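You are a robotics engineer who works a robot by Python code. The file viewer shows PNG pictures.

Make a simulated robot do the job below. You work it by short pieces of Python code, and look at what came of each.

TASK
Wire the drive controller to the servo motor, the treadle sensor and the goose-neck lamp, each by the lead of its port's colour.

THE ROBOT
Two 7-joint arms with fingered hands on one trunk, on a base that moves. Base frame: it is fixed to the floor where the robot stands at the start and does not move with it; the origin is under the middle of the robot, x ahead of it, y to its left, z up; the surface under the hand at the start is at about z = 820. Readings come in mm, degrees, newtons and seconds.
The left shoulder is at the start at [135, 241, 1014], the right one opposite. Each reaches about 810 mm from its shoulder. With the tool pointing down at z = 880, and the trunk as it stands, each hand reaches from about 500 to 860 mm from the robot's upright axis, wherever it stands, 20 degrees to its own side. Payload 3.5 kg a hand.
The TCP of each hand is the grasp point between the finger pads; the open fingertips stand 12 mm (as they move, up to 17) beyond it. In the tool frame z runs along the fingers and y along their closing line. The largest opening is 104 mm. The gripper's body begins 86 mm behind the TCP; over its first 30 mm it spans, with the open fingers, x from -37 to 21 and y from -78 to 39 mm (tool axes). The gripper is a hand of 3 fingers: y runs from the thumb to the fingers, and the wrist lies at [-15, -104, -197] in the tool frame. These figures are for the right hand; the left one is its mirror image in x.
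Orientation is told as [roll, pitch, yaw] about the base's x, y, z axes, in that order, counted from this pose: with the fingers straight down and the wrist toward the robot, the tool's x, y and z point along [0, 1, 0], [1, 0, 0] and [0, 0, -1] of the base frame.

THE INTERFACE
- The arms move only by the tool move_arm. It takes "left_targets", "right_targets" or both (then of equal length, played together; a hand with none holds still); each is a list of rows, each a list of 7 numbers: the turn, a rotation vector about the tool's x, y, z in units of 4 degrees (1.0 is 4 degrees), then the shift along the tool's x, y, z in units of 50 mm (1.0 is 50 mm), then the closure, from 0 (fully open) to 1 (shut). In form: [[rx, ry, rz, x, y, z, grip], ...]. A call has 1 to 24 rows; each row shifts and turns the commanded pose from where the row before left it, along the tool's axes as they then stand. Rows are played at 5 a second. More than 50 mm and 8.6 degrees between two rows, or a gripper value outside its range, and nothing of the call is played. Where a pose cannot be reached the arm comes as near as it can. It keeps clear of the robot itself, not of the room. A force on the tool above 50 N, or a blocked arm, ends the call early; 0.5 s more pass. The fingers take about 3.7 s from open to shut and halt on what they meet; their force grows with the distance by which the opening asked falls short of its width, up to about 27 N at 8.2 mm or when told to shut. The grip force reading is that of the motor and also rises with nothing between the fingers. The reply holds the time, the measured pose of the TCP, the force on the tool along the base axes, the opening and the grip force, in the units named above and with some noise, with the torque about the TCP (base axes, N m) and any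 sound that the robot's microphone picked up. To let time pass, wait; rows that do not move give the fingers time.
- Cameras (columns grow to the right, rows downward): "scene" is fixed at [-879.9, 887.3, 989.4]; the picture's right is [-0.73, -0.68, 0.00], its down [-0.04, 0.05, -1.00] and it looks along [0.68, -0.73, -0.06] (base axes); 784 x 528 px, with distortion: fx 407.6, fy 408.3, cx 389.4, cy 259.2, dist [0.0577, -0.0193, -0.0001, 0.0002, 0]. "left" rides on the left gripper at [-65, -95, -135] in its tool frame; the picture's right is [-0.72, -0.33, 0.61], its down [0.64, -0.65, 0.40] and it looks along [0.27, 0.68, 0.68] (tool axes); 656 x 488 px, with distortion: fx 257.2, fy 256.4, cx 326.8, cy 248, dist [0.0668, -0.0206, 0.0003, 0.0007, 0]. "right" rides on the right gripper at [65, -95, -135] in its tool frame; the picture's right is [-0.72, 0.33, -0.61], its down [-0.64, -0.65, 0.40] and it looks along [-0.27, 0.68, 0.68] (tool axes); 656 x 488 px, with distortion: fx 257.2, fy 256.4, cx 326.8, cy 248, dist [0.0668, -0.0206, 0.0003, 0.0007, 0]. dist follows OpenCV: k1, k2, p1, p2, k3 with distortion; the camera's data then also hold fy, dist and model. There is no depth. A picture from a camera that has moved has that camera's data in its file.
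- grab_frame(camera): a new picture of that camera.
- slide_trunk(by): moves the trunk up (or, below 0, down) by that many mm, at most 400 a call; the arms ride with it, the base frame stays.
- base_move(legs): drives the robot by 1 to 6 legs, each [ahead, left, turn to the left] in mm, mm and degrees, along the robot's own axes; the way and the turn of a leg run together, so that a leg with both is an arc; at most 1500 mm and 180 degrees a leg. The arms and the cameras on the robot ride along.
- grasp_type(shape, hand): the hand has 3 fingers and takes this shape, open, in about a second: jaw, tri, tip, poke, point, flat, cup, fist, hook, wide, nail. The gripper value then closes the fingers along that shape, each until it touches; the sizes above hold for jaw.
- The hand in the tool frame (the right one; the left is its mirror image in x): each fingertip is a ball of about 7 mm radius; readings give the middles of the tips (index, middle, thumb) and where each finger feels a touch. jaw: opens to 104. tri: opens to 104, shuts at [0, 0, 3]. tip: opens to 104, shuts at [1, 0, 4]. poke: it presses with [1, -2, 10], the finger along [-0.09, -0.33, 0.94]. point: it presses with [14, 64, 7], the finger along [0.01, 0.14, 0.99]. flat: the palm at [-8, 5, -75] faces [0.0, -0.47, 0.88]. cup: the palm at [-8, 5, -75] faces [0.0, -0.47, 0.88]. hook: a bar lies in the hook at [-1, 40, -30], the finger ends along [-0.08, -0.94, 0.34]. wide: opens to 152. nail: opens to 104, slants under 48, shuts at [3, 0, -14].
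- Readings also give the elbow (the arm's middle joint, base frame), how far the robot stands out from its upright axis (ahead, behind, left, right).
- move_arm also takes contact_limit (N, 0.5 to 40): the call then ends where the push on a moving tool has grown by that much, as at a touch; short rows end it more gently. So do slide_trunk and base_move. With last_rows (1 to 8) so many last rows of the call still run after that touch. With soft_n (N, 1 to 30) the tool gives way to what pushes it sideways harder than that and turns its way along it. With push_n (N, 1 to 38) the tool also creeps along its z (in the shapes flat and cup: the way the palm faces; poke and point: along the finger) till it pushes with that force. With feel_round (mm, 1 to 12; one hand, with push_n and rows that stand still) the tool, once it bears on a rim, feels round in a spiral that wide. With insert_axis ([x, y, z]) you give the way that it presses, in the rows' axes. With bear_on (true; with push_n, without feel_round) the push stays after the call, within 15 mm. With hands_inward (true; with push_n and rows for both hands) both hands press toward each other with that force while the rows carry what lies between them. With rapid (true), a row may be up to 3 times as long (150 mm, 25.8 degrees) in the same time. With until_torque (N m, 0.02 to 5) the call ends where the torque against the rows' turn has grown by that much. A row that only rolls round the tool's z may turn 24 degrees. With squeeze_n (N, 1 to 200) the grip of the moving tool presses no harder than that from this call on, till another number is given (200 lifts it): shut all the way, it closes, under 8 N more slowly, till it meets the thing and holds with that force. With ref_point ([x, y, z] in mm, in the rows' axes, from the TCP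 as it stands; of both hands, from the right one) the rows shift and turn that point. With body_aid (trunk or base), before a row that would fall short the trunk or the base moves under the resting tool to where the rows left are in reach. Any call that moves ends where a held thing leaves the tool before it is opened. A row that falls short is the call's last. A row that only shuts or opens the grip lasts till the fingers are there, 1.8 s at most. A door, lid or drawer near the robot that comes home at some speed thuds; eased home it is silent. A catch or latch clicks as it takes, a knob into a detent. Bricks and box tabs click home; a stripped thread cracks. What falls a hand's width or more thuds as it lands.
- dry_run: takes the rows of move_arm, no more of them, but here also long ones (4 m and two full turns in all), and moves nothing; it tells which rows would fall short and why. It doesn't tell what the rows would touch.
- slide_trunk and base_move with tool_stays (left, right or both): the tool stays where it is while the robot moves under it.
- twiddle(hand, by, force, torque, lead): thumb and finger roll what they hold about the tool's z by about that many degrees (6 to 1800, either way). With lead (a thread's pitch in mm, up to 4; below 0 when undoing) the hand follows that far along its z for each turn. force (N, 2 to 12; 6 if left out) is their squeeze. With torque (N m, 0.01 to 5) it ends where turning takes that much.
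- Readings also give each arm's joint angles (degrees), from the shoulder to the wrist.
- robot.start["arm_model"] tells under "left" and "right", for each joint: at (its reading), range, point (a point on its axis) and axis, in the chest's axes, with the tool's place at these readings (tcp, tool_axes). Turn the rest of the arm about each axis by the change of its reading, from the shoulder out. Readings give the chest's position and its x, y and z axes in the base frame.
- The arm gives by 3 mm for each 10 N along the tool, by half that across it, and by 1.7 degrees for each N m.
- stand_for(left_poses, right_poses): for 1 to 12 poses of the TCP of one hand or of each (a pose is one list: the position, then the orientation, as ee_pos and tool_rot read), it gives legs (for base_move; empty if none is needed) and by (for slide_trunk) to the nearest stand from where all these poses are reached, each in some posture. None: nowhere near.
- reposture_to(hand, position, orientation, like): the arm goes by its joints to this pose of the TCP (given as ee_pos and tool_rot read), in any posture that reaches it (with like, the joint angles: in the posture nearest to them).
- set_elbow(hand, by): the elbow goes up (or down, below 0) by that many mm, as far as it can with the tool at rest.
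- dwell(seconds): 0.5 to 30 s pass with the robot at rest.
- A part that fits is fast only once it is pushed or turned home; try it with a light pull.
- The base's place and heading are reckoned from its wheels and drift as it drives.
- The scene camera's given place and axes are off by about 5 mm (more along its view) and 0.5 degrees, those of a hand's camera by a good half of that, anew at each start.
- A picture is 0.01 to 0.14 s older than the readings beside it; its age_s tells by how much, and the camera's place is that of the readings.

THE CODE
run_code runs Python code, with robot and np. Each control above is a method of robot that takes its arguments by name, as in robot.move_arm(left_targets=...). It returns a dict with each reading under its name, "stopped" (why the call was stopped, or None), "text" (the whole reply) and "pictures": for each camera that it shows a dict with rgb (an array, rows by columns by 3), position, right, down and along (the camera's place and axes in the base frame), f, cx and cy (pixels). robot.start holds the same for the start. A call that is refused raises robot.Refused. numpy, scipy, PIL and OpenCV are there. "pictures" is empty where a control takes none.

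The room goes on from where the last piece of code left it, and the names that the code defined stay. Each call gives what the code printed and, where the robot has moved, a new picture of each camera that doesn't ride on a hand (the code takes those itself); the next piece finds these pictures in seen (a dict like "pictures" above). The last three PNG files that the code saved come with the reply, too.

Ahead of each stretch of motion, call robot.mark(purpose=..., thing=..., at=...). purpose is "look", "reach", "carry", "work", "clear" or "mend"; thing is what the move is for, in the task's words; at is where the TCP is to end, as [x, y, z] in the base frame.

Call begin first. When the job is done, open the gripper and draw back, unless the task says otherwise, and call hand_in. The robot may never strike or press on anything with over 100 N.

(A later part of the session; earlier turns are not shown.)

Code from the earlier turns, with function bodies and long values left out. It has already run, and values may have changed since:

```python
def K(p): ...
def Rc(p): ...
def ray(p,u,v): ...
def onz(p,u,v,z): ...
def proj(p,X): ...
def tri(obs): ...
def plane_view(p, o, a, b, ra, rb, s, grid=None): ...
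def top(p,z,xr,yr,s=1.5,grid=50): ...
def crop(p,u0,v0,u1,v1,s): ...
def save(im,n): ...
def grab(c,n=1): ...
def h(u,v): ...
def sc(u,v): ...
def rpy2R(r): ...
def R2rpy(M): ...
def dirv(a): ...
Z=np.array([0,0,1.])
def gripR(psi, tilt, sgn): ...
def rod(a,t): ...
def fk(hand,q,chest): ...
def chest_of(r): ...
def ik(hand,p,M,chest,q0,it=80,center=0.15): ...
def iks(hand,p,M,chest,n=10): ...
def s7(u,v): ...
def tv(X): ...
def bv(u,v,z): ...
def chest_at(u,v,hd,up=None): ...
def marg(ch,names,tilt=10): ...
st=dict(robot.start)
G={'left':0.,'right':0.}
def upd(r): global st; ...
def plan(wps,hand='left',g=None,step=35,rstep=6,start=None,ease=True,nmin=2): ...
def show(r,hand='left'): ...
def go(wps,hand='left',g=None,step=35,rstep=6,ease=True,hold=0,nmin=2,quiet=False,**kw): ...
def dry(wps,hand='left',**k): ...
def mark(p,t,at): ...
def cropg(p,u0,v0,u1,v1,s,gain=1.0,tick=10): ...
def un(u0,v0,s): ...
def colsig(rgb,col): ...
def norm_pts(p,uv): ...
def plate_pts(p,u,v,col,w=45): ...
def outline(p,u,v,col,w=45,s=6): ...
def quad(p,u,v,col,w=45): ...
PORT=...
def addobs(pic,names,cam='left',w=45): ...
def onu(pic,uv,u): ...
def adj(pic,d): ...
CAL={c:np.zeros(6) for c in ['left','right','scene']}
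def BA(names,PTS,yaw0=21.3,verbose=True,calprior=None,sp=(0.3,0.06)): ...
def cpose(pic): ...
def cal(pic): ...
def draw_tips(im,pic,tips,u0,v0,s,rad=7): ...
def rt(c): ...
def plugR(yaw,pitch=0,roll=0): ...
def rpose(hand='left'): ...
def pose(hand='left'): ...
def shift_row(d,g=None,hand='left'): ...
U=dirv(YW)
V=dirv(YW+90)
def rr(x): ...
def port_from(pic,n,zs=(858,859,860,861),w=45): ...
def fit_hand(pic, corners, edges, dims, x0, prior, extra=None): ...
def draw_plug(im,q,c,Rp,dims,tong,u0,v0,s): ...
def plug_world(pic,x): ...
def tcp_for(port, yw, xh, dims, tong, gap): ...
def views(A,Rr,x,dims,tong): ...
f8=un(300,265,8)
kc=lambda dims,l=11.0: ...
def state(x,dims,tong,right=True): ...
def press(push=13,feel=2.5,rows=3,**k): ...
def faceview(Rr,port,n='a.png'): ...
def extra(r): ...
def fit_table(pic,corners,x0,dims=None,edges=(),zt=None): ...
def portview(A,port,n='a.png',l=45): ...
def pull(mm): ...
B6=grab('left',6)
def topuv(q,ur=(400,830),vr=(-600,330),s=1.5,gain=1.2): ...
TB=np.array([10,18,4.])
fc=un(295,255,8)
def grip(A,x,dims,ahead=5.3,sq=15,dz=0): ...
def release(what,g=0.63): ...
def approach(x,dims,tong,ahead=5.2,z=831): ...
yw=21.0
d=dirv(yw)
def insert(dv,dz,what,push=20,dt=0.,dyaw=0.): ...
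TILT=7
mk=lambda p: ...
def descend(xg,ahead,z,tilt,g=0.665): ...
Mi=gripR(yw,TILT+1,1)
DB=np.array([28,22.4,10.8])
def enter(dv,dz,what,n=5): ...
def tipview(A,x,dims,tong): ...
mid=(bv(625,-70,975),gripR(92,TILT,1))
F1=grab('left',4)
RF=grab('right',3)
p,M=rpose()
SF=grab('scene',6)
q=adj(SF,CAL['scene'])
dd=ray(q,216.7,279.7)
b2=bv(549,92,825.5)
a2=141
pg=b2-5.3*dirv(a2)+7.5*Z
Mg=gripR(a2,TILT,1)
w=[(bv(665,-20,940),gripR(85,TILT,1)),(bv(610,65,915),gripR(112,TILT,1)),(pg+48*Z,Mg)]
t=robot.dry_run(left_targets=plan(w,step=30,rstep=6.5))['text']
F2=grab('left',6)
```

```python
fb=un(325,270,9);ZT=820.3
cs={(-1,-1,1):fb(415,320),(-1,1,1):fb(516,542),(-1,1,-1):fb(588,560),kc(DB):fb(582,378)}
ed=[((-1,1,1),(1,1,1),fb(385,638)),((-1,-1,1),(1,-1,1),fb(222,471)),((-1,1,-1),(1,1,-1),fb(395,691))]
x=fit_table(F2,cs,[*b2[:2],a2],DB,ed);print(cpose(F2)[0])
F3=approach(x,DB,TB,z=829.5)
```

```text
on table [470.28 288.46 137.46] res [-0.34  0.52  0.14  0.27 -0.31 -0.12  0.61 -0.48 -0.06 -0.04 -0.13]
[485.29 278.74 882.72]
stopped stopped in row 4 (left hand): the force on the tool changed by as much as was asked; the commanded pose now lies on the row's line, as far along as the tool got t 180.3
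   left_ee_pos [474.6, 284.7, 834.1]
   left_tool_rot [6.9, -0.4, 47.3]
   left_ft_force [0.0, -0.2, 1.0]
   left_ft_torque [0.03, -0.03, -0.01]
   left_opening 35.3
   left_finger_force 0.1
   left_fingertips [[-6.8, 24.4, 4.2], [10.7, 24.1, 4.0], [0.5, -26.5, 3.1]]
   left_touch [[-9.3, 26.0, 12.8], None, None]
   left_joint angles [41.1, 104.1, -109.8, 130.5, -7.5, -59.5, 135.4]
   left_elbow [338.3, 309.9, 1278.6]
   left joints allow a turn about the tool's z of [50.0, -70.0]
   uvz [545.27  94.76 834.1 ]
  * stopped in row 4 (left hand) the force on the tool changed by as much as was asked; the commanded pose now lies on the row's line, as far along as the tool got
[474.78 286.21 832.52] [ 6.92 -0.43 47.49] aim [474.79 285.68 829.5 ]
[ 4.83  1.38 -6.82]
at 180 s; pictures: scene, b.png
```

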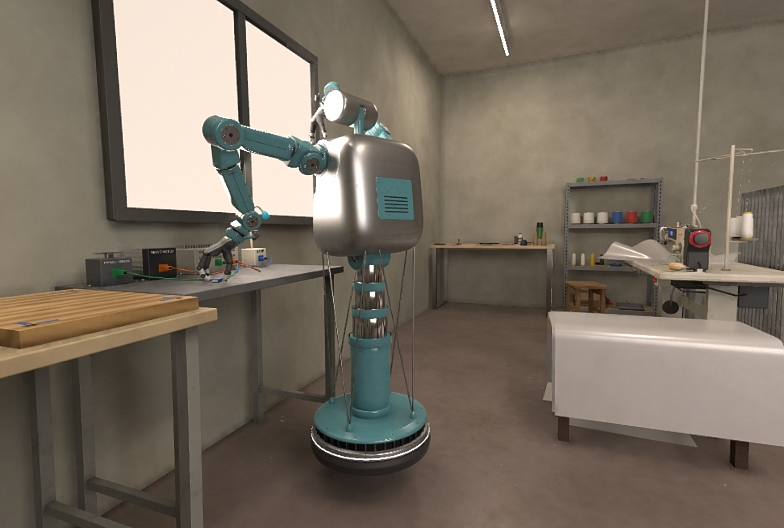

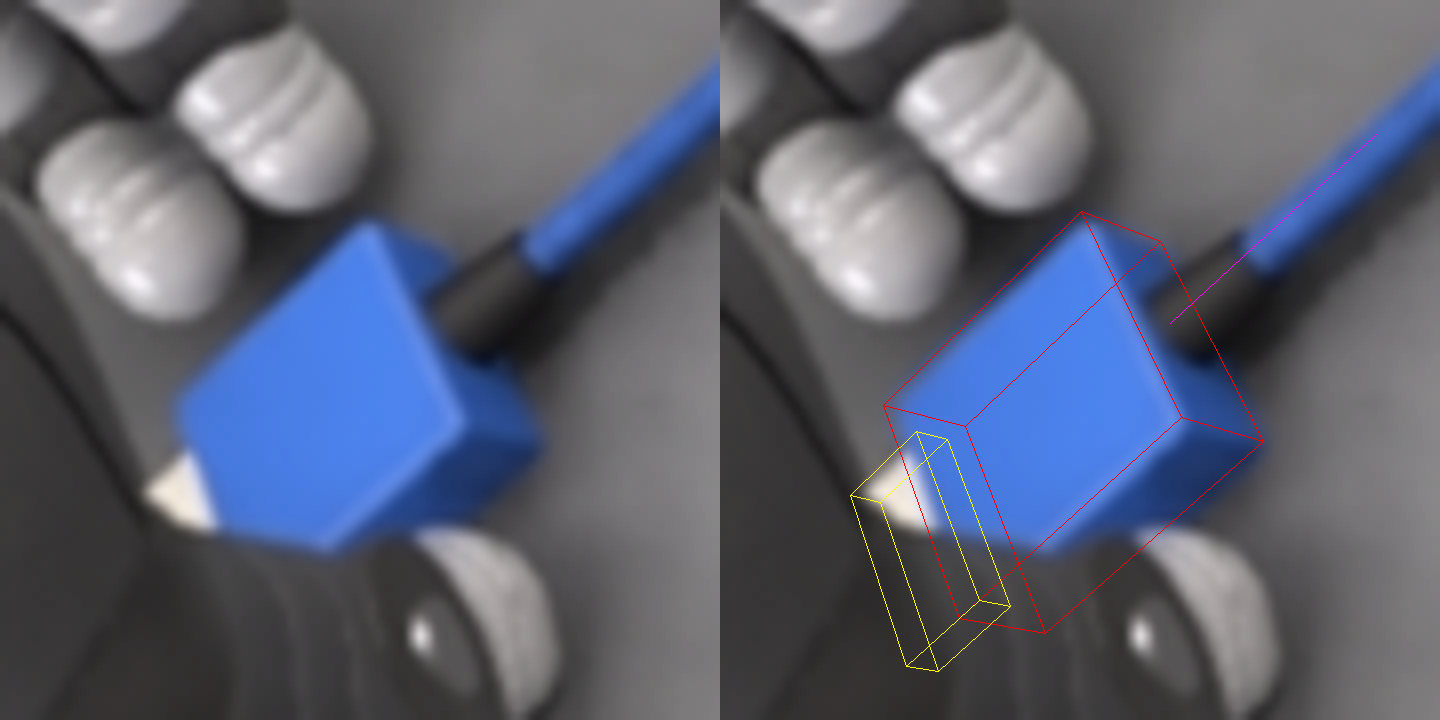

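```python
cs={(-1,-1,1):fc(371,211),(-1,1,1):fc(465,421),(1,-1,1):fc(168,406),(-1,1,-1):fc(549,445),kc(DB):fc(538,257)};ed=[((-1,1,1),(1,1,1),fc(330,545))]
x=fit_table(F3,cs,x,DB,ed,zt=cpose(F3)[0][2]-13)
ok=grip(F3,x,DB,ahead=5.4,dz=-0.6)
PORT['cl']=bv(792.3,-90,858.3)
p,M=pose();tgt=PORT['cl']-86*U+55*Z-10*V
w=[(p+35*Z+8*U,gripR(130,TILT,1)),(bv(625,65,905),gripR(70,TILT,1)),(bv(690,-10,915),gripR(28,TILT+1,1)),(tgt,Mi)]
t=dry(w+[(PORT['cl']-8*U+7*Z,Mi)]);print(t)
if ok and t.startswith('every'):
    mark('carry','blue lead to the drive controller',PORT['cl']-34*U+8*Z)
    r=go(w,step=26,rstep=7,hold=1)
F4=grab('left',5);print(tv(cpose(F4)[0]),R2rpy(cpose(F4)[1]))
save(cropg(F4,0,0,656,488,2,1.1),'a.png');save(cropg(grab('scene',2),100,225,300,295,7,1.2),'c.png')
views(F4,None,np.array([5.4,1.1,-7.7,0,0,0]),DB,TB)
```

```text
on table [470.13 288.58 136.68] res [-0.42  0.57  0.02  0.35  0.01 -0.09 -0.24  0.32  0.7  -1.01 -0.23]
plug from tcp [ 5.    1.46 -6.82]
stopped None t 182.2
   left_ee_pos [474.0, 283.9, 834.3]
   left_tool_rot [6.9, -0.4, 47.3]
   left_ft_force [0.7, -0.5, 3.1]
   left_mean force [0.47, 0.64, 2.65]
   left_ft_torque [0.04, -0.05, 0.0]
   left_opening 16.6
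   left_finger_force 14.7
   left_fingertips [[-5.8, 14.8, 4.5], [11.4, 15.0, 3.7], [0.9, -18.1, 2.6]]
   left_touch [[-7.2, 11.7, 6.5], [11.1, 11.0, 4.1], [-0.4, -12.8, 2.9]]
   left_joint angles [41.0, 104.0, -109.9, 130.8, -7.8, -59.8, 135.6]
   left_elbow [338.3, 309.9, 1278.6]
   left joints allow a turn about the tool's z of [50.0, -70.0]
   uvz [544.42  94.23 834.3 ]
  * right_mean force [0.07, 0.35, 0.29]
every row is in reach
left fingertips at the last pose, as now bent (base frame): [[765.0, 182.0, 859.0], [781.0, 188.0, 861.0], [759.0, 215.0, 861.0]]
stopped None t 187.0
   left_ee_pos [695.2, 160.2, 913.3]
   left_tool_rot [7.8, -0.2, -69.3]
   left_ft_force [-0.2, -0.3, 0.4]
   left_ft_torque [-0.04, 0.0, -0.03]
   left_opening 16.3
   left_finger_force 14.6
   left_fingertips [[-5.5, 15.0, 4.8], [11.4, 15.0, 3.7], [0.9, -18.1, 2.6]]
   left_touch [[-5.6, 9.6, 3.9], [11.4, 10.2, 4.2], [0.2, -12.8, 2.7]]
   left_joint angles [70.2, 89.4, -90.4, 102.2, -58.2, 40.8, 102.4]
   left_elbow [400.6, 306.7, 1230.5]
   left joints allow a turn about the tool's z of [260.0, -20.0]
   uvz [ 706.26 -100.81  913.3 ]
[ 706.44 -100.81  912.81] [  7.94  -0.32 -69.23]
at 187 s; pictures: scene, a.png, c.png, b.png
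```

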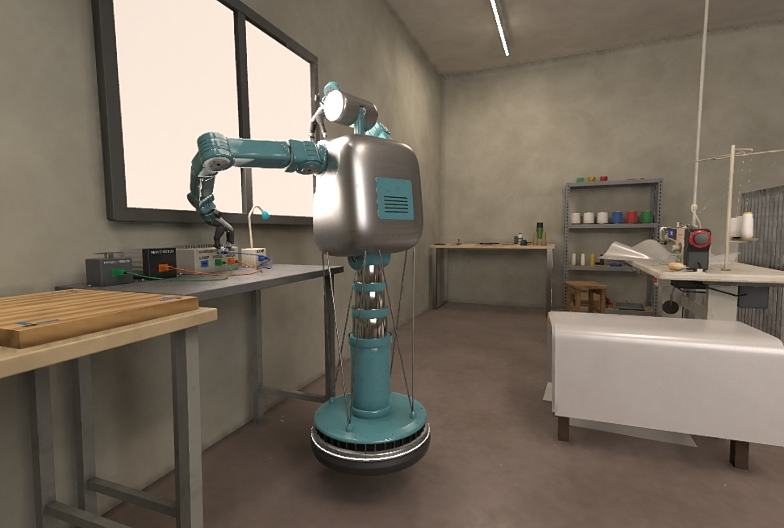

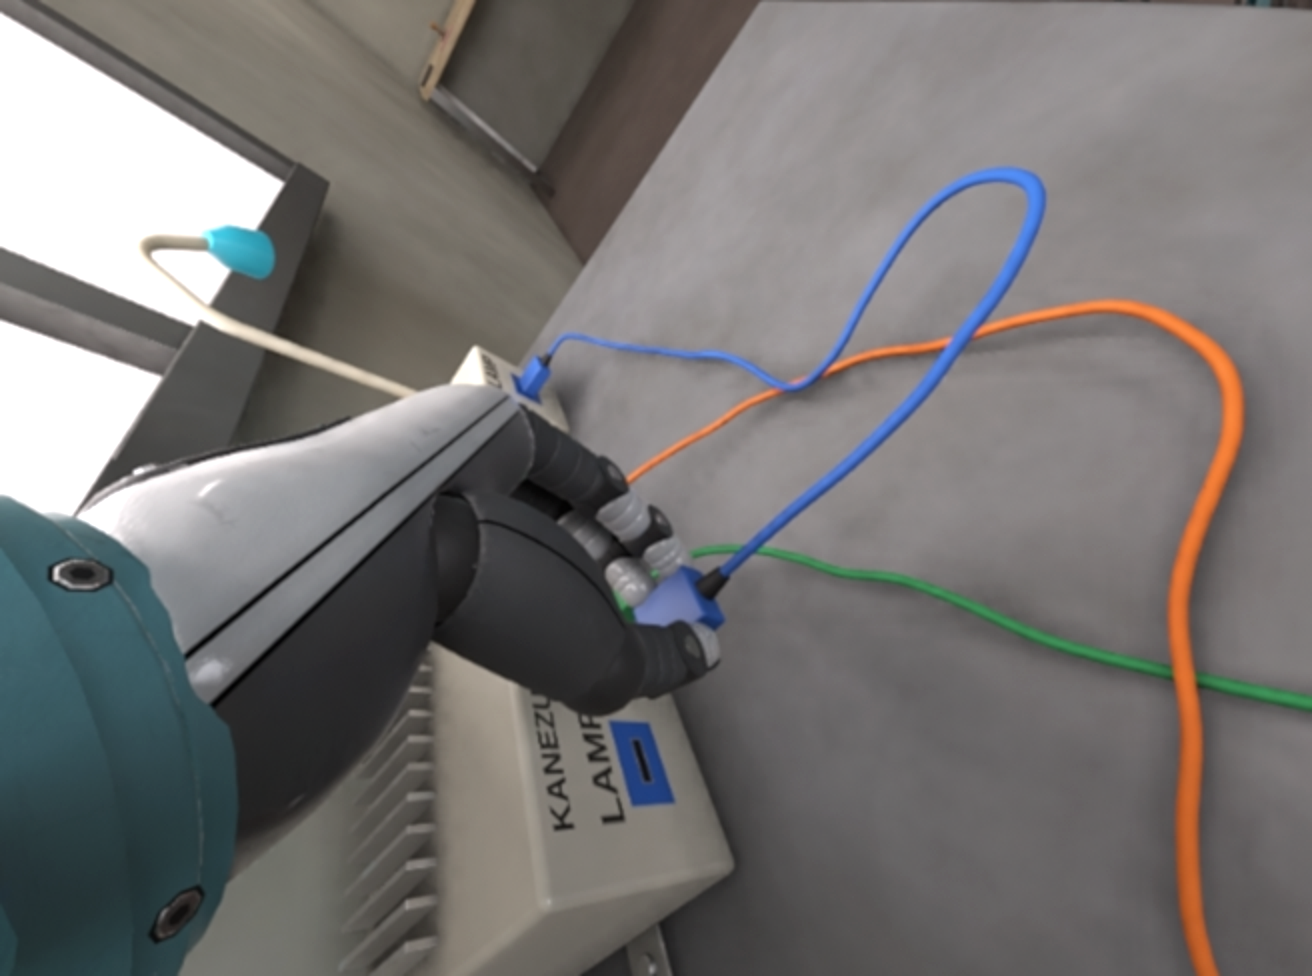

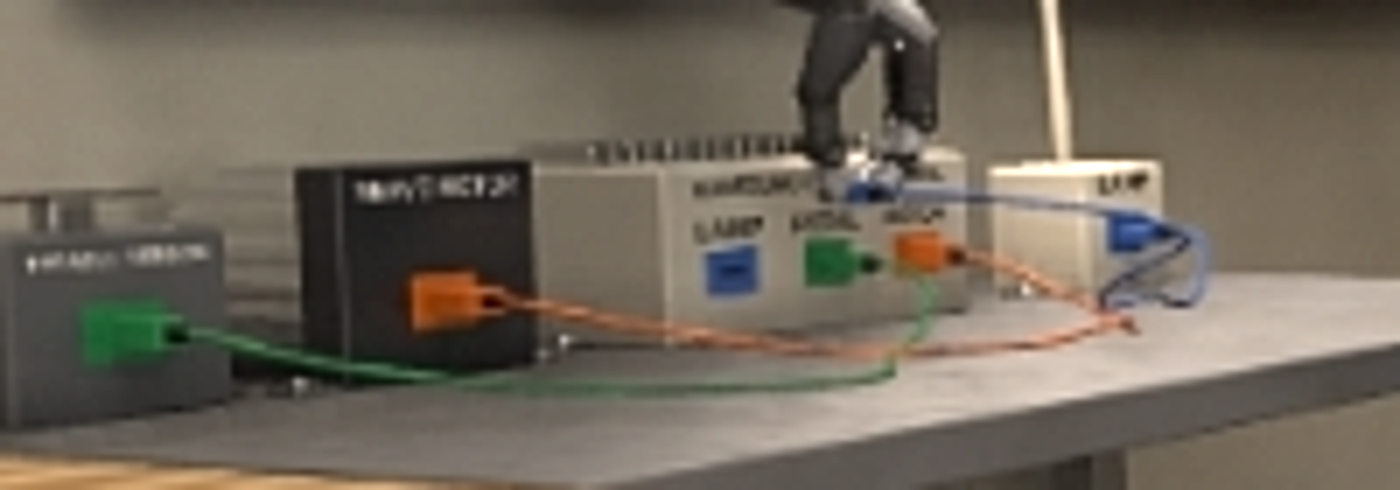

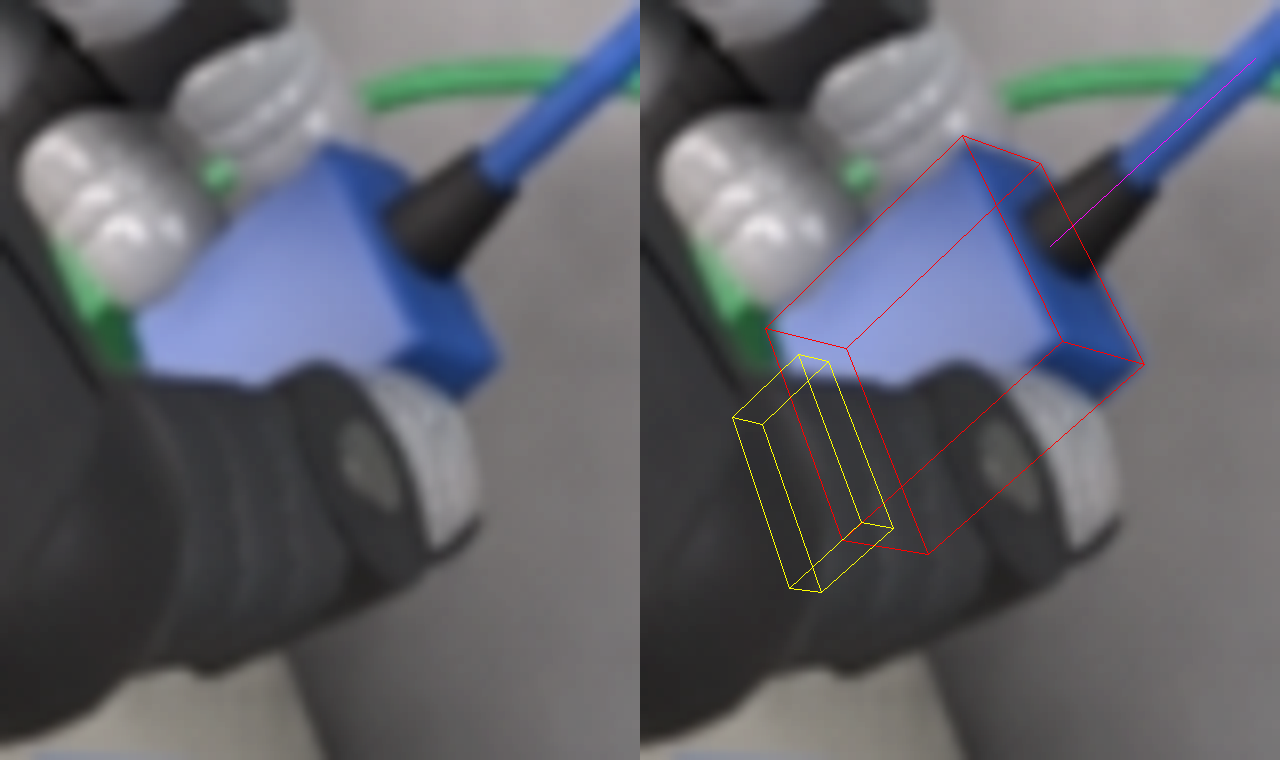

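```python
xh=fit_hand(F4,{(-1,-1,1):f8(327,137),(-1,1,1):f8(421,341),(-1,1,-1):f8(505,362),(1,-1,1):f8(127,321),kc(DB):f8(497,168)},[],DB,[5.2,1.3,-7.6,-.5,0,0],[1.5,.7,.7,1.5,1.5,1.5])
ce=port_from(F4,'cl',zs=(857,858,859,860),w=32)
PORT['cl']=onz(cal(F4),*ce,858.2);print(tv(PORT['cl']))
xa=xh*[1,1,1,1,1,.5]+[0,0,0,0,-1.6,0]
tp=tcp_for(PORT['cl']-0.1*Z,yw,xa,DB,TB,5.5);print(tv(tp[0]))
r=go([tp],step=14,hold=2)
F5,_=state(xh,DB,TB,False);portview(F5,PORT['cl'],l=60)
p,M=pose();print(dry([(p+28*d,M)]))
```

```text
in hand [ 5.25  0.94 -7.79 -0.92 -0.36  0.34] sd [0.35 0.39 0.52 0.51 0.81 0.91] res [-0.74 -1.05  0.14  0.17 -0.35  0.8   0.06  0.59  0.84 -0.43]
cl 857 [793.17 -91.08  20.91  36.38  25.82] 0.04
cl 858 [792.24 -90.6   20.91  36.18  25.68] 0.04
cl 859 [791.3  -90.12  20.91  35.98  25.54] 0.04
cl 860 [790.36 -89.64  20.91  35.79  25.4 ] 0.04
[792.03 -90.53 858.2 ]
[757.03 -91.48 865.71]
stopped None t 188.9
   left_ee_pos [740.4, 187.4, 865.0]
   left_tool_rot [8.8, 0.1, -68.2]
   left_ft_force [0.0, -0.6, -0.2]
   left_mean force [0.45, 0.01, -0.6]
   left_ft_torque [0.0, 0.01, -0.02]
   left_opening 16.3
   left_finger_force 14.8
   left_fingertips [[-5.5, 15.0, 4.8], [11.4, 15.0, 3.7], [0.9, -18.1, 2.6]]
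   left_touch [[-6.1, 10.5, 4.3], [10.8, 10.4, 3.7], [0.0, -12.4, 2.9]]
   left_joint angles [66.0, 78.9, -90.5, 83.9, -49.6, 40.7, 89.9]
   left_elbow [445.2, 290.7, 1200.4]
   left joints allow a turn about the tool's z of [250.0, -20.0]
   uvz [758.22 -91.71 865.  ]
  * right_mean force [-0.02, 0.01, 0.0]
tcp [758.57 -91.08 864.41] tip [788.04 -90.16 857.4 ] F uvz [ 0.42 -0.15 -0.6 ]
every row is in reach
left fingertips at the last pose, as now bent (base frame): [[766.0, 182.0, 859.0], [782.0, 188.0, 863.0], [759.0, 215.0, 862.0]]
at 189 s; pictures: scene, b.png, a.png
```

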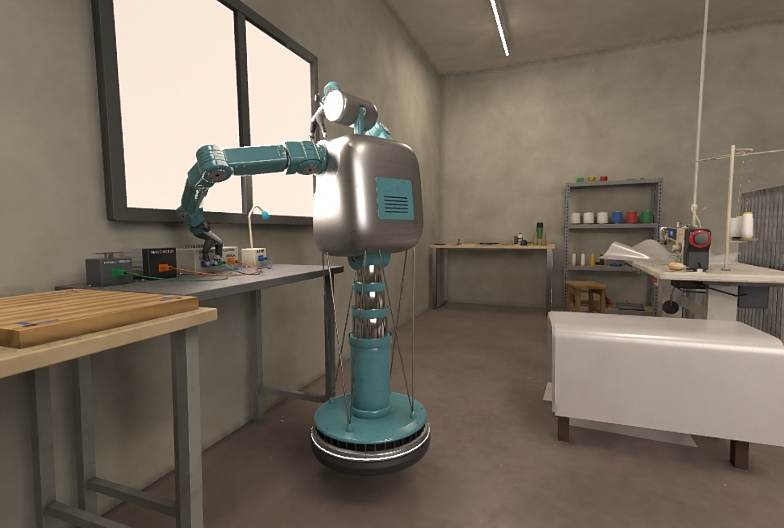

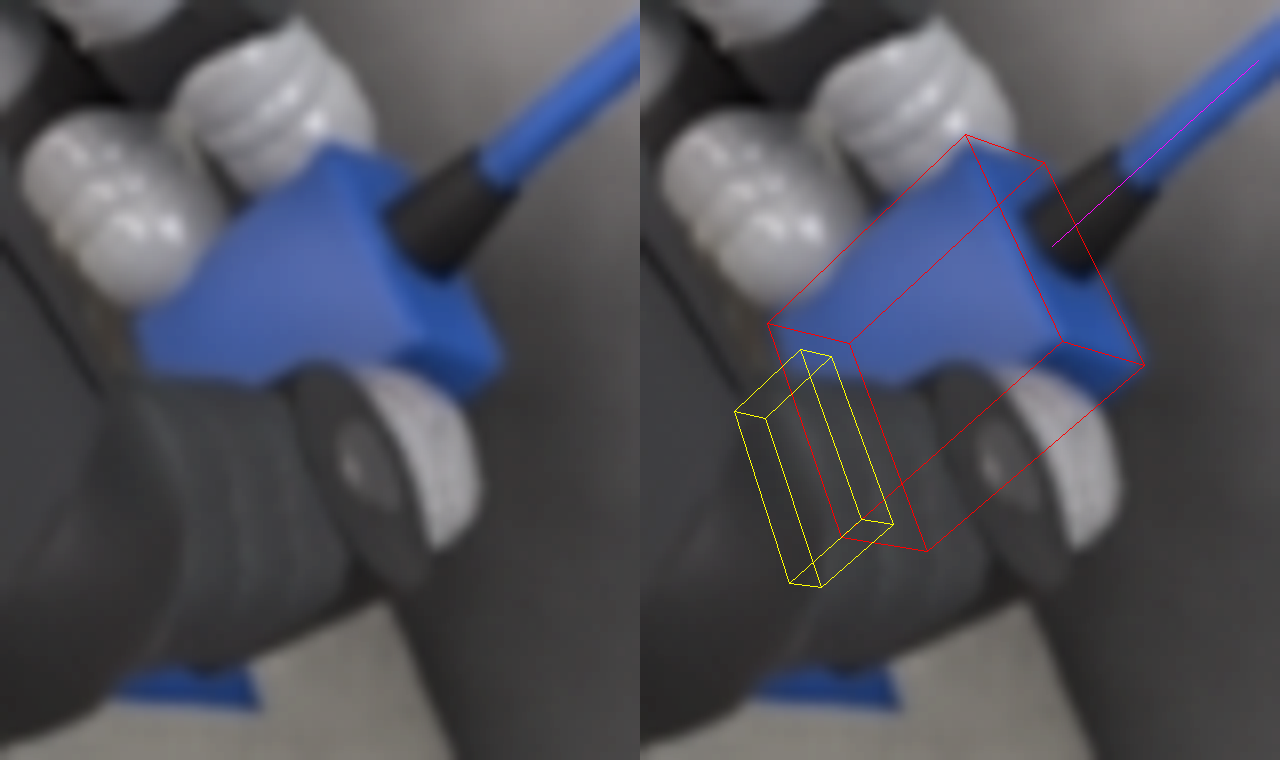

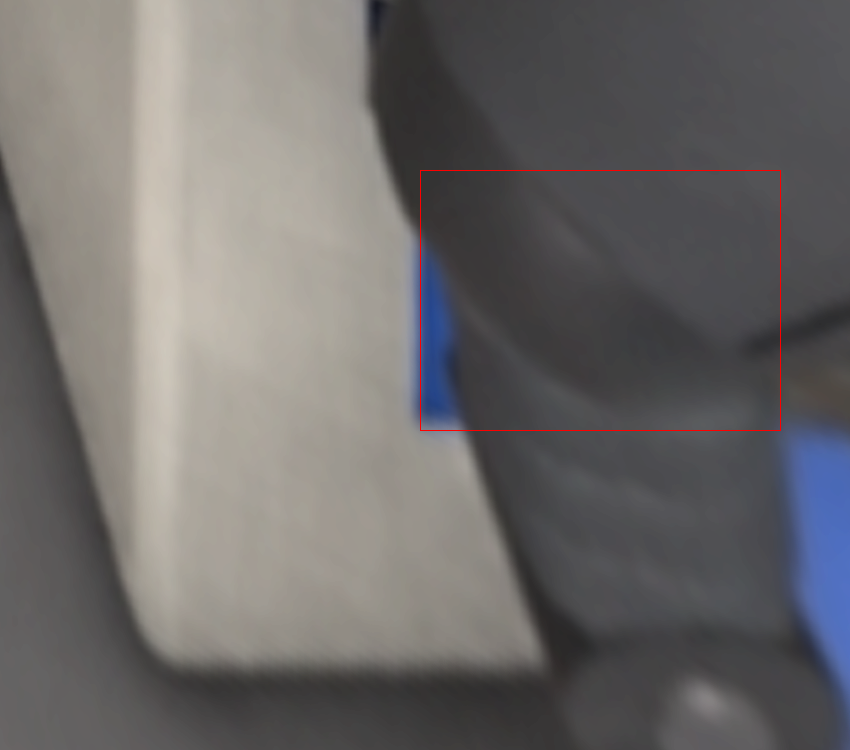

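```python
enter(-0.3,1.2,'blue lead into the drive controller')
F6,_=state(xh,DB,TB,False);tipview(F6,xh,DB,TB)
```

```text
['time_s: 191.9', "stopped in row 7 (left hand): the force on the tool changed by as much as was asked; the commanded pose now lies on the row's line, as far along as the tool got"]
[763.49 -90.84 865.9 ] [8.8, 0.1, -68.2]
tcp [764.42 -91.4  865.63] tip [793.88 -90.5  858.61] F uvz [-1.22  1.01  0.2 ]
at 192 s; pictures: scene, b.png, a.png
```

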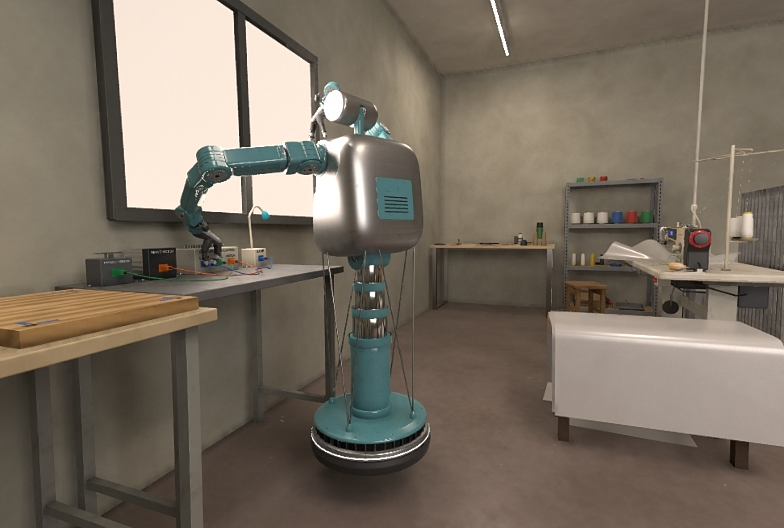

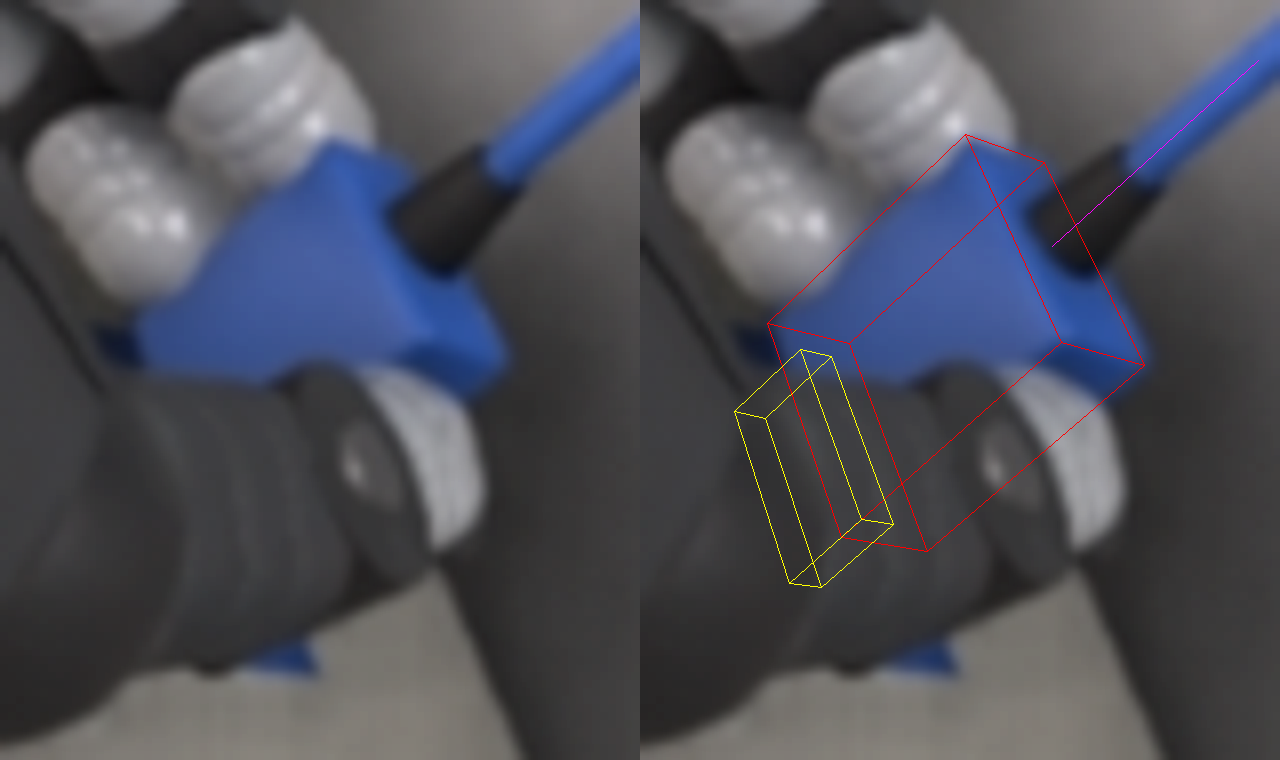

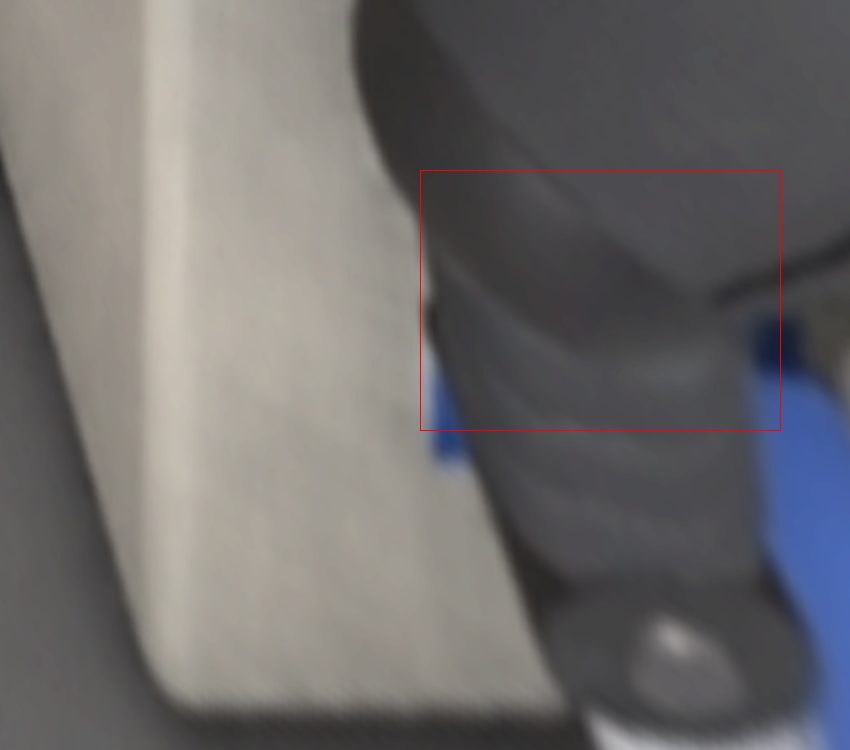

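```python
r=press(push=20,feel=2.5,squeeze_n=18)
F7,_=state(xh,DB,TB,False)
if 'snap' in str(r.get('heard')): r=pull(6)
```

```text
stopped stopped in row 3 (left hand): it sank and bears again, or is held from two sides; the commanded pose is now the measured one t 196.3
   left_ee_pos [754.1, 193.1, 866.3]
   left_tool_rot [6.4, -0.5, -70.9]
   left_ft_force [-5.4, -1.4, 2.0]
   left_mean force [-7.83, -3.6, 0.98]
   left_ft_torque [0.02, 0.02, -0.04]
   left_opening 17.5
   left_finger_force 18.3
   left_fingertips [[-5.0, 14.4, 4.6], [9.9, 14.8, 3.4], [-2.6, -18.1, 2.7]]
   left_touch [[-6.0, 9.9, 4.0], [11.8, 9.8, 2.7], [-2.5, -13.8, 3.3]]
   left_joint angles [66.6, 74.2, -88.6, 74.6, -46.9, 49.4, 86.0]
   left_elbow [465.5, 279.7, 1191.7]
   left joints allow a turn about the tool's z of [260.0, -30.0]
   uvz [773.06 -91.32 866.3 ]
  * right_mean force [0.04, 0.03, 0.09]
  * the left tool went since the first touch [7.9, 2.7, 1.0]
  * heard snap
  * stopped in row 3 (left hand) it sank and bears again, or is held from two sides; the commanded pose is now the measured one
['time_s: 196.3', "left joints allow a turn about the tool's z of: [260.0, -30.0]", 'the left tool went since the first touch: [7.9, 2.7, 1.0]', 'heard: snap', 'stopped in row 3 (left hand): it sank and bears again, or is held from two sides; the commanded pose is now the measured one']
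tcp [774.77 -91.72 865.95] tip [803.91 -92.29 857.64] F uvz [-8.6  -0.54  0.98]
['time_s: 197.5']
F [ 3.61 -0.27  1.28] [2.91 0.05 1.7 ] tcp [772.   -90.37 866.06]
at 198 s; pictures: scene, b.png
```

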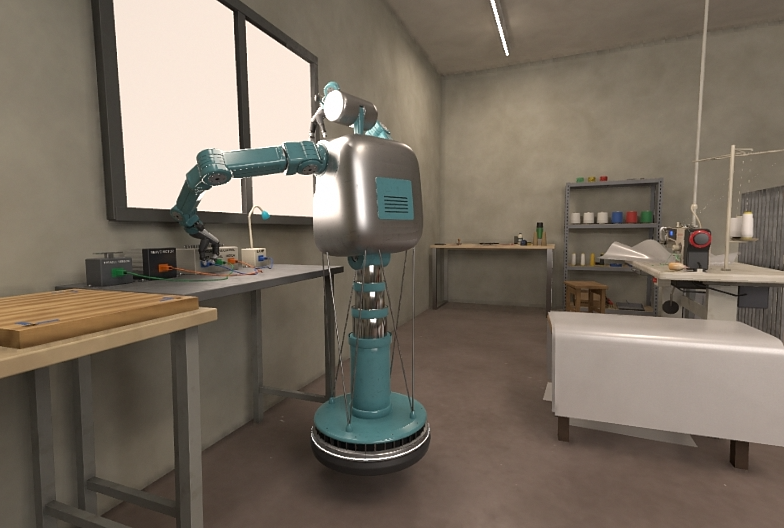

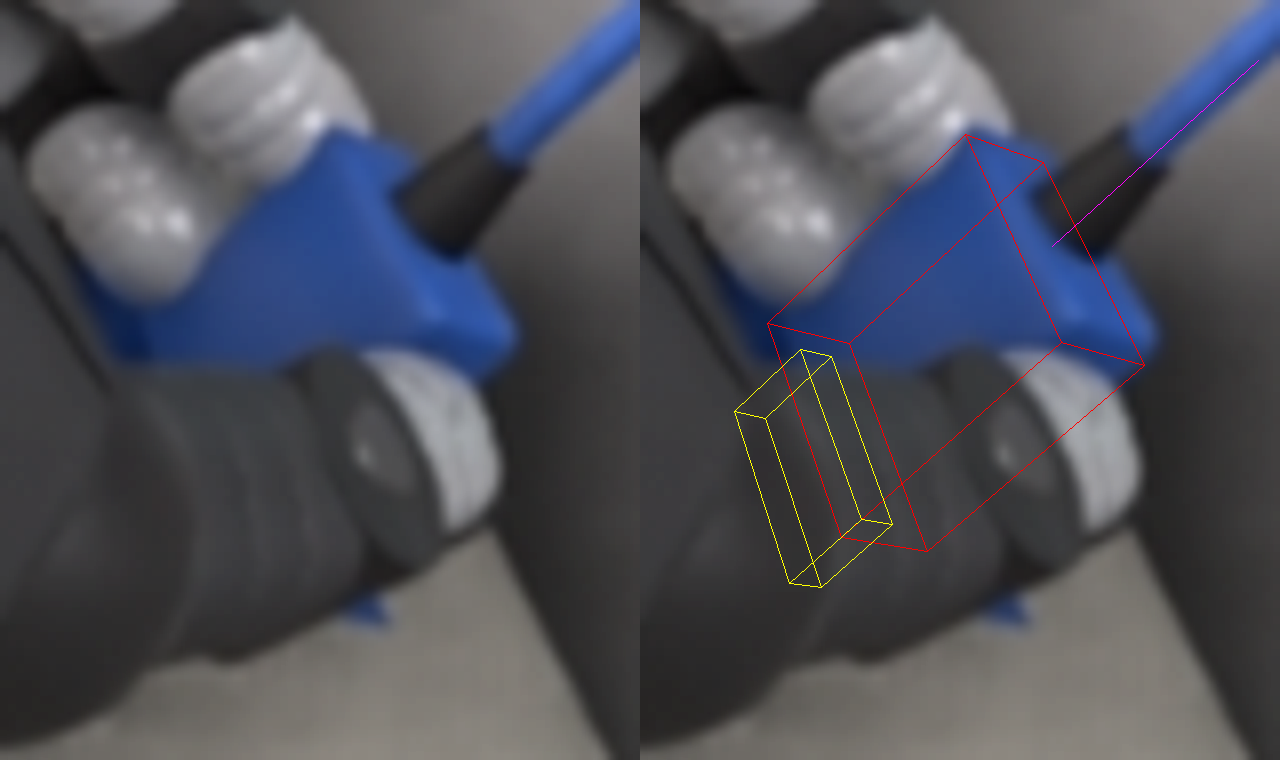

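```python
p,M=pose();end=bv(705,-150,1010)
mk=lambda p:[(p-20*U+50*Z,gripR(yw,8,1)),(end,gripR(yw,8,1))]
t=dry(mk(p));print(t)
if t.startswith('every'):
    p,M=release('blue lead',0.61)
    mark('clear','blue lead',end)
    rows=plan(mk(p),step=26)
    for i,rw in enumerate(rows): rw[6]=float(0.61+0.39*np.clip((i-2)/(len(rows)-3),0,1))
    r=upd(robot.move_arm(left_targets=rows));G['left']=1.0*0+rows[-1][6];show(r)
H1=grab('left',6)
save(cropg(H1,0,0,656,488,2,1.1),'a.png');save(cropg(grab('scene',4),80,225,300,295,7,1.2),'c.png')
save(cropg(H1,320,270,480,470,5,1.2),'b.png')
```

```text
every row is in reach
left fingertips at the last pose, as now bent (base frame): [[712.0, 97.0, 1005.0], [726.0, 102.0, 1009.0], [703.0, 129.0, 1007.0]]
['time_s: 199.4']
41.0
stopped None t 201.6
   left_ee_pos [709.8, 113.5, 1011.9]
   left_tool_rot [8.1, 0.1, -68.8]
   left_ft_force [0.4, -0.5, -0.9]
   left_ft_torque [0.03, 0.0, 0.02]
   left_opening 6.5
   left_finger_force 0.2
   left_fingertips [[-6.1, 9.9, 4.0], [10.8, 9.3, 3.9], [0.3, -10.5, 2.9]]
   left_joint angles [77.8, 89.6, -79.0, 112.5, -69.2, 52.8, 126.3]
   left_elbow [399.7, 305.1, 1238.6]
   left joints allow a turn about the tool's z of [320.0, -20.0]
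   uvz [ 703.07 -149.64 1011.9 ]
at 202 s; pictures: scene, a.png, c.png, b.png
```

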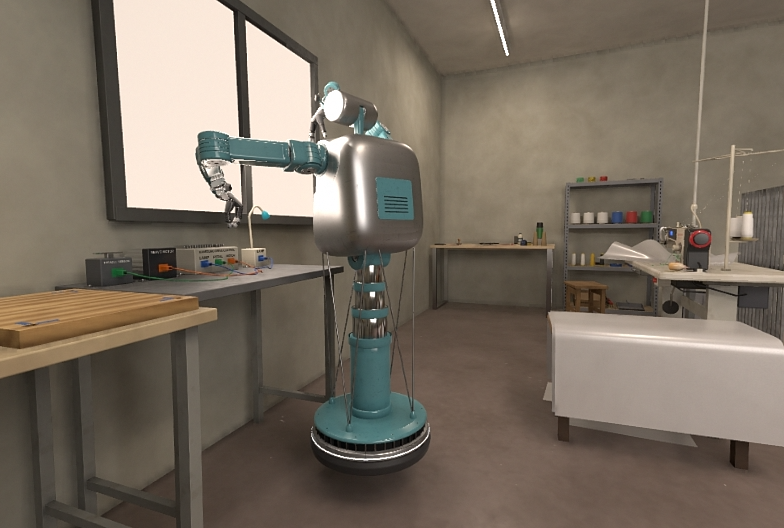

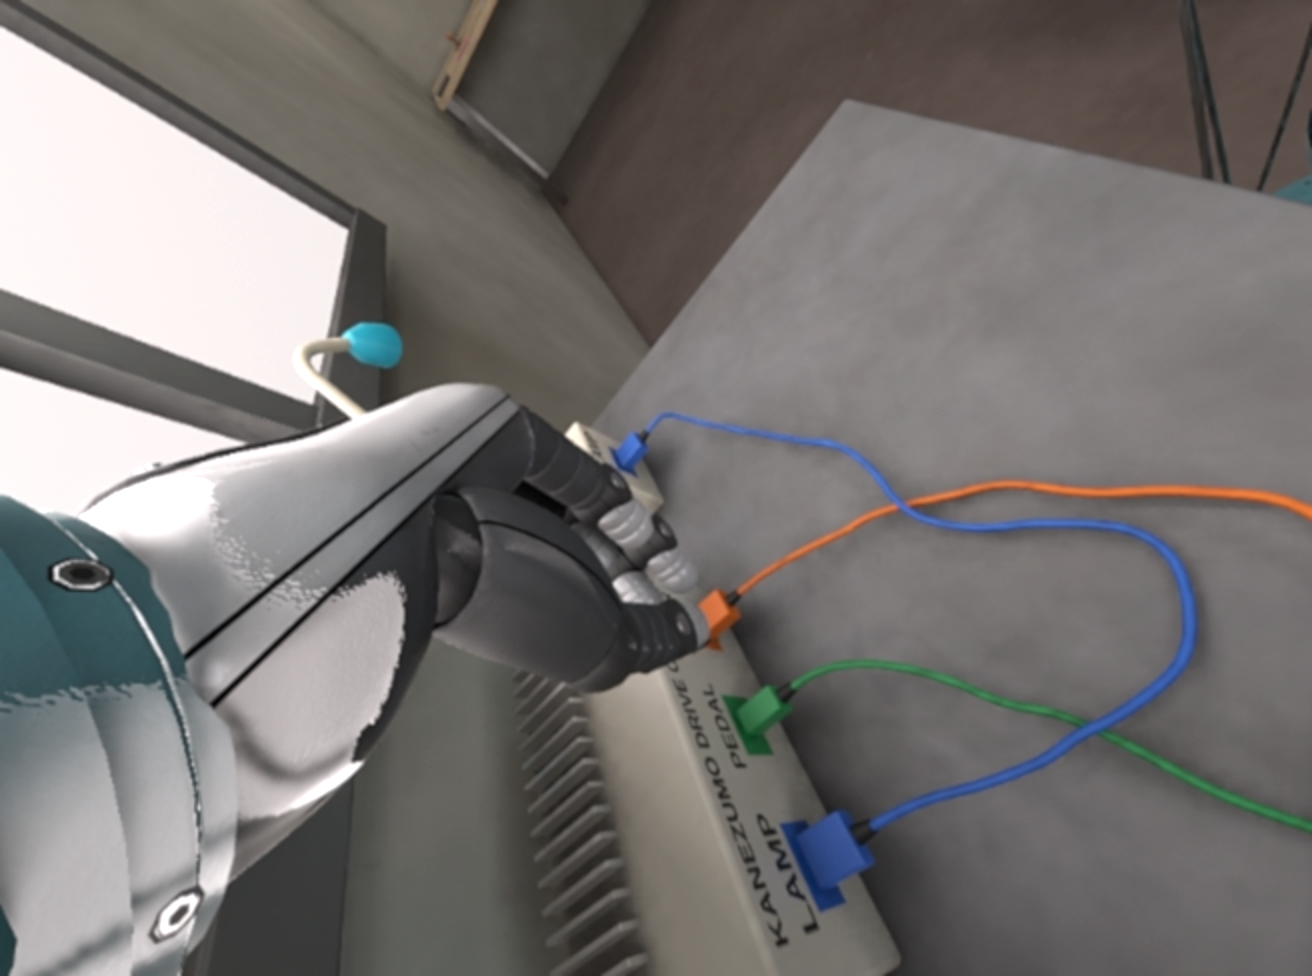

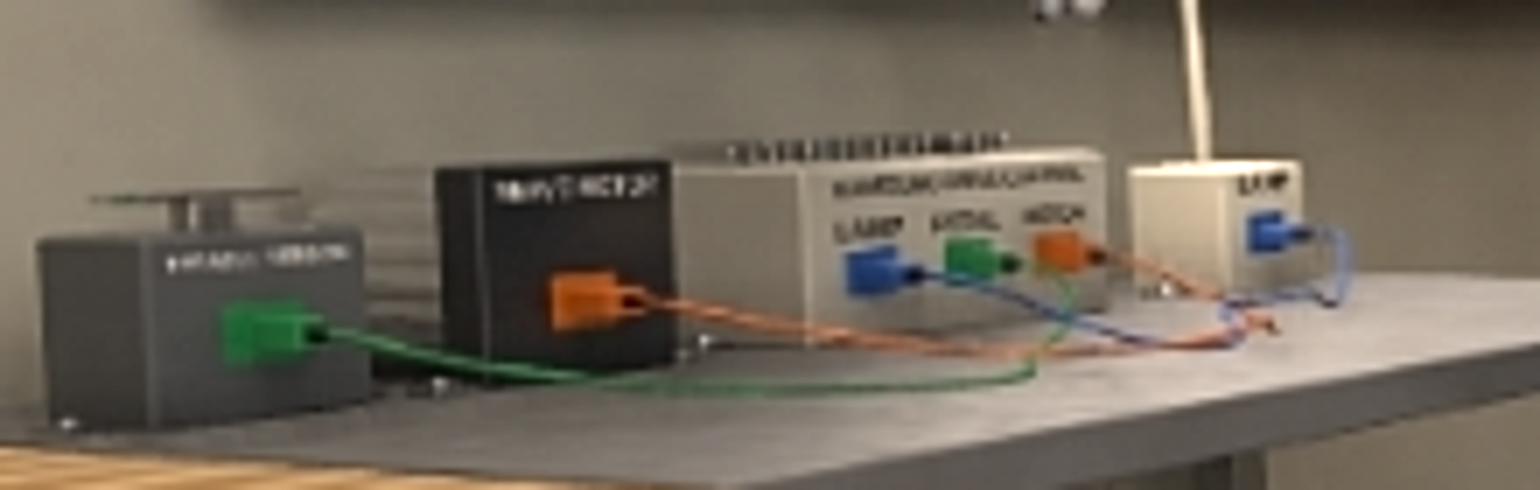

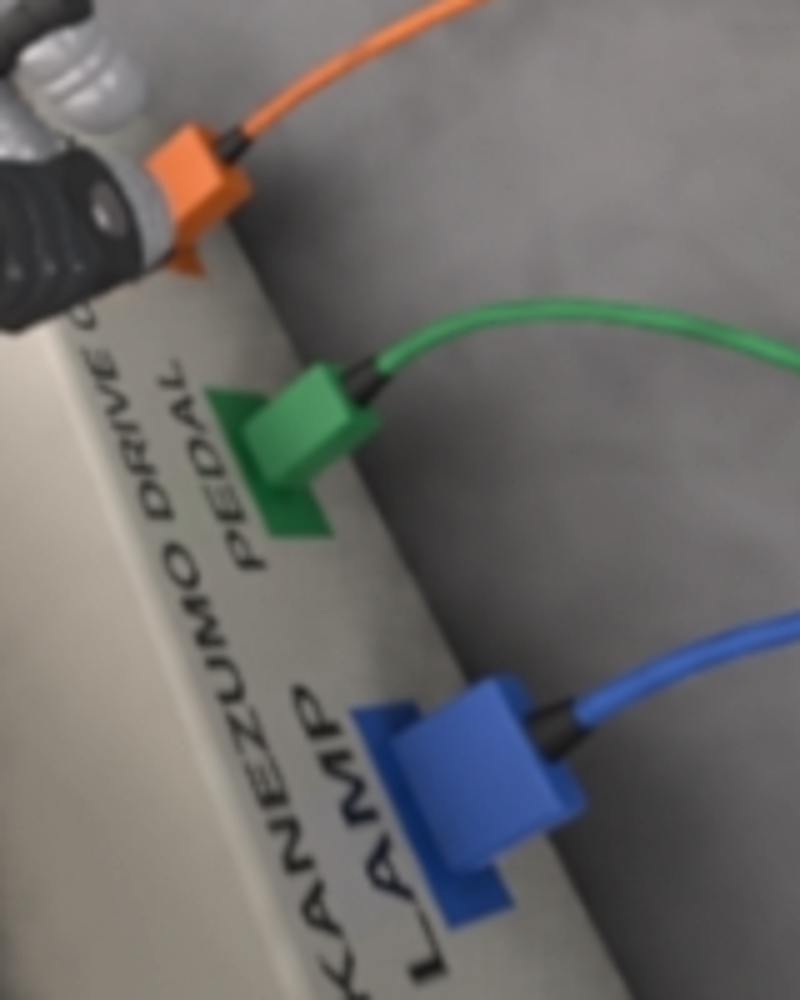

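```python
mark('clear','blue lead',pose()[0])
r=upd(robot.move_arm(left_targets=[shift_row([0,0,0],0.0),shift_row([0,0,0])]));print(r['left_opening'],r['time_s'])
if r['left_opening']<100:
    r=upd(robot.dwell(seconds=1.5));print(r['left_opening'])
H2=grab('left',6)
ims=[]
for pic,n in [(H2,'cl'),(H2,'cp'),(H2,'cm'),(F1,'lamp'),(F2,'motor'),(B6,'tread')]:
    im=np.clip(plane_view(cal(pic),PORT[n],-V,-Z,(-25,25),(-20,20),10)*1.6,0,255).astype(np.uint8);ims.append(im)
    dd=tv(PORT[n]-pic['position']);print(n,'dz/du',dd[2]/dd[0])
save(np.vstack([np.hstack(ims[:3]),np.hstack(ims[3:])]),'b.png');save(cropg(H2,0,0,656,488,2,1.1),'a.png')
```

```text
102.1 203.6
cl dz/du -1.6293048298549866
cp dz/du -1.630880142050532
cm dz/du -1.6112162442792721
lamp dz/du -0.8795430797716253
motor dz/du -0.5364731795516833
tread dz/du -1.2201113330078528
at 204 s; pictures: scene, b.png, a.png
```

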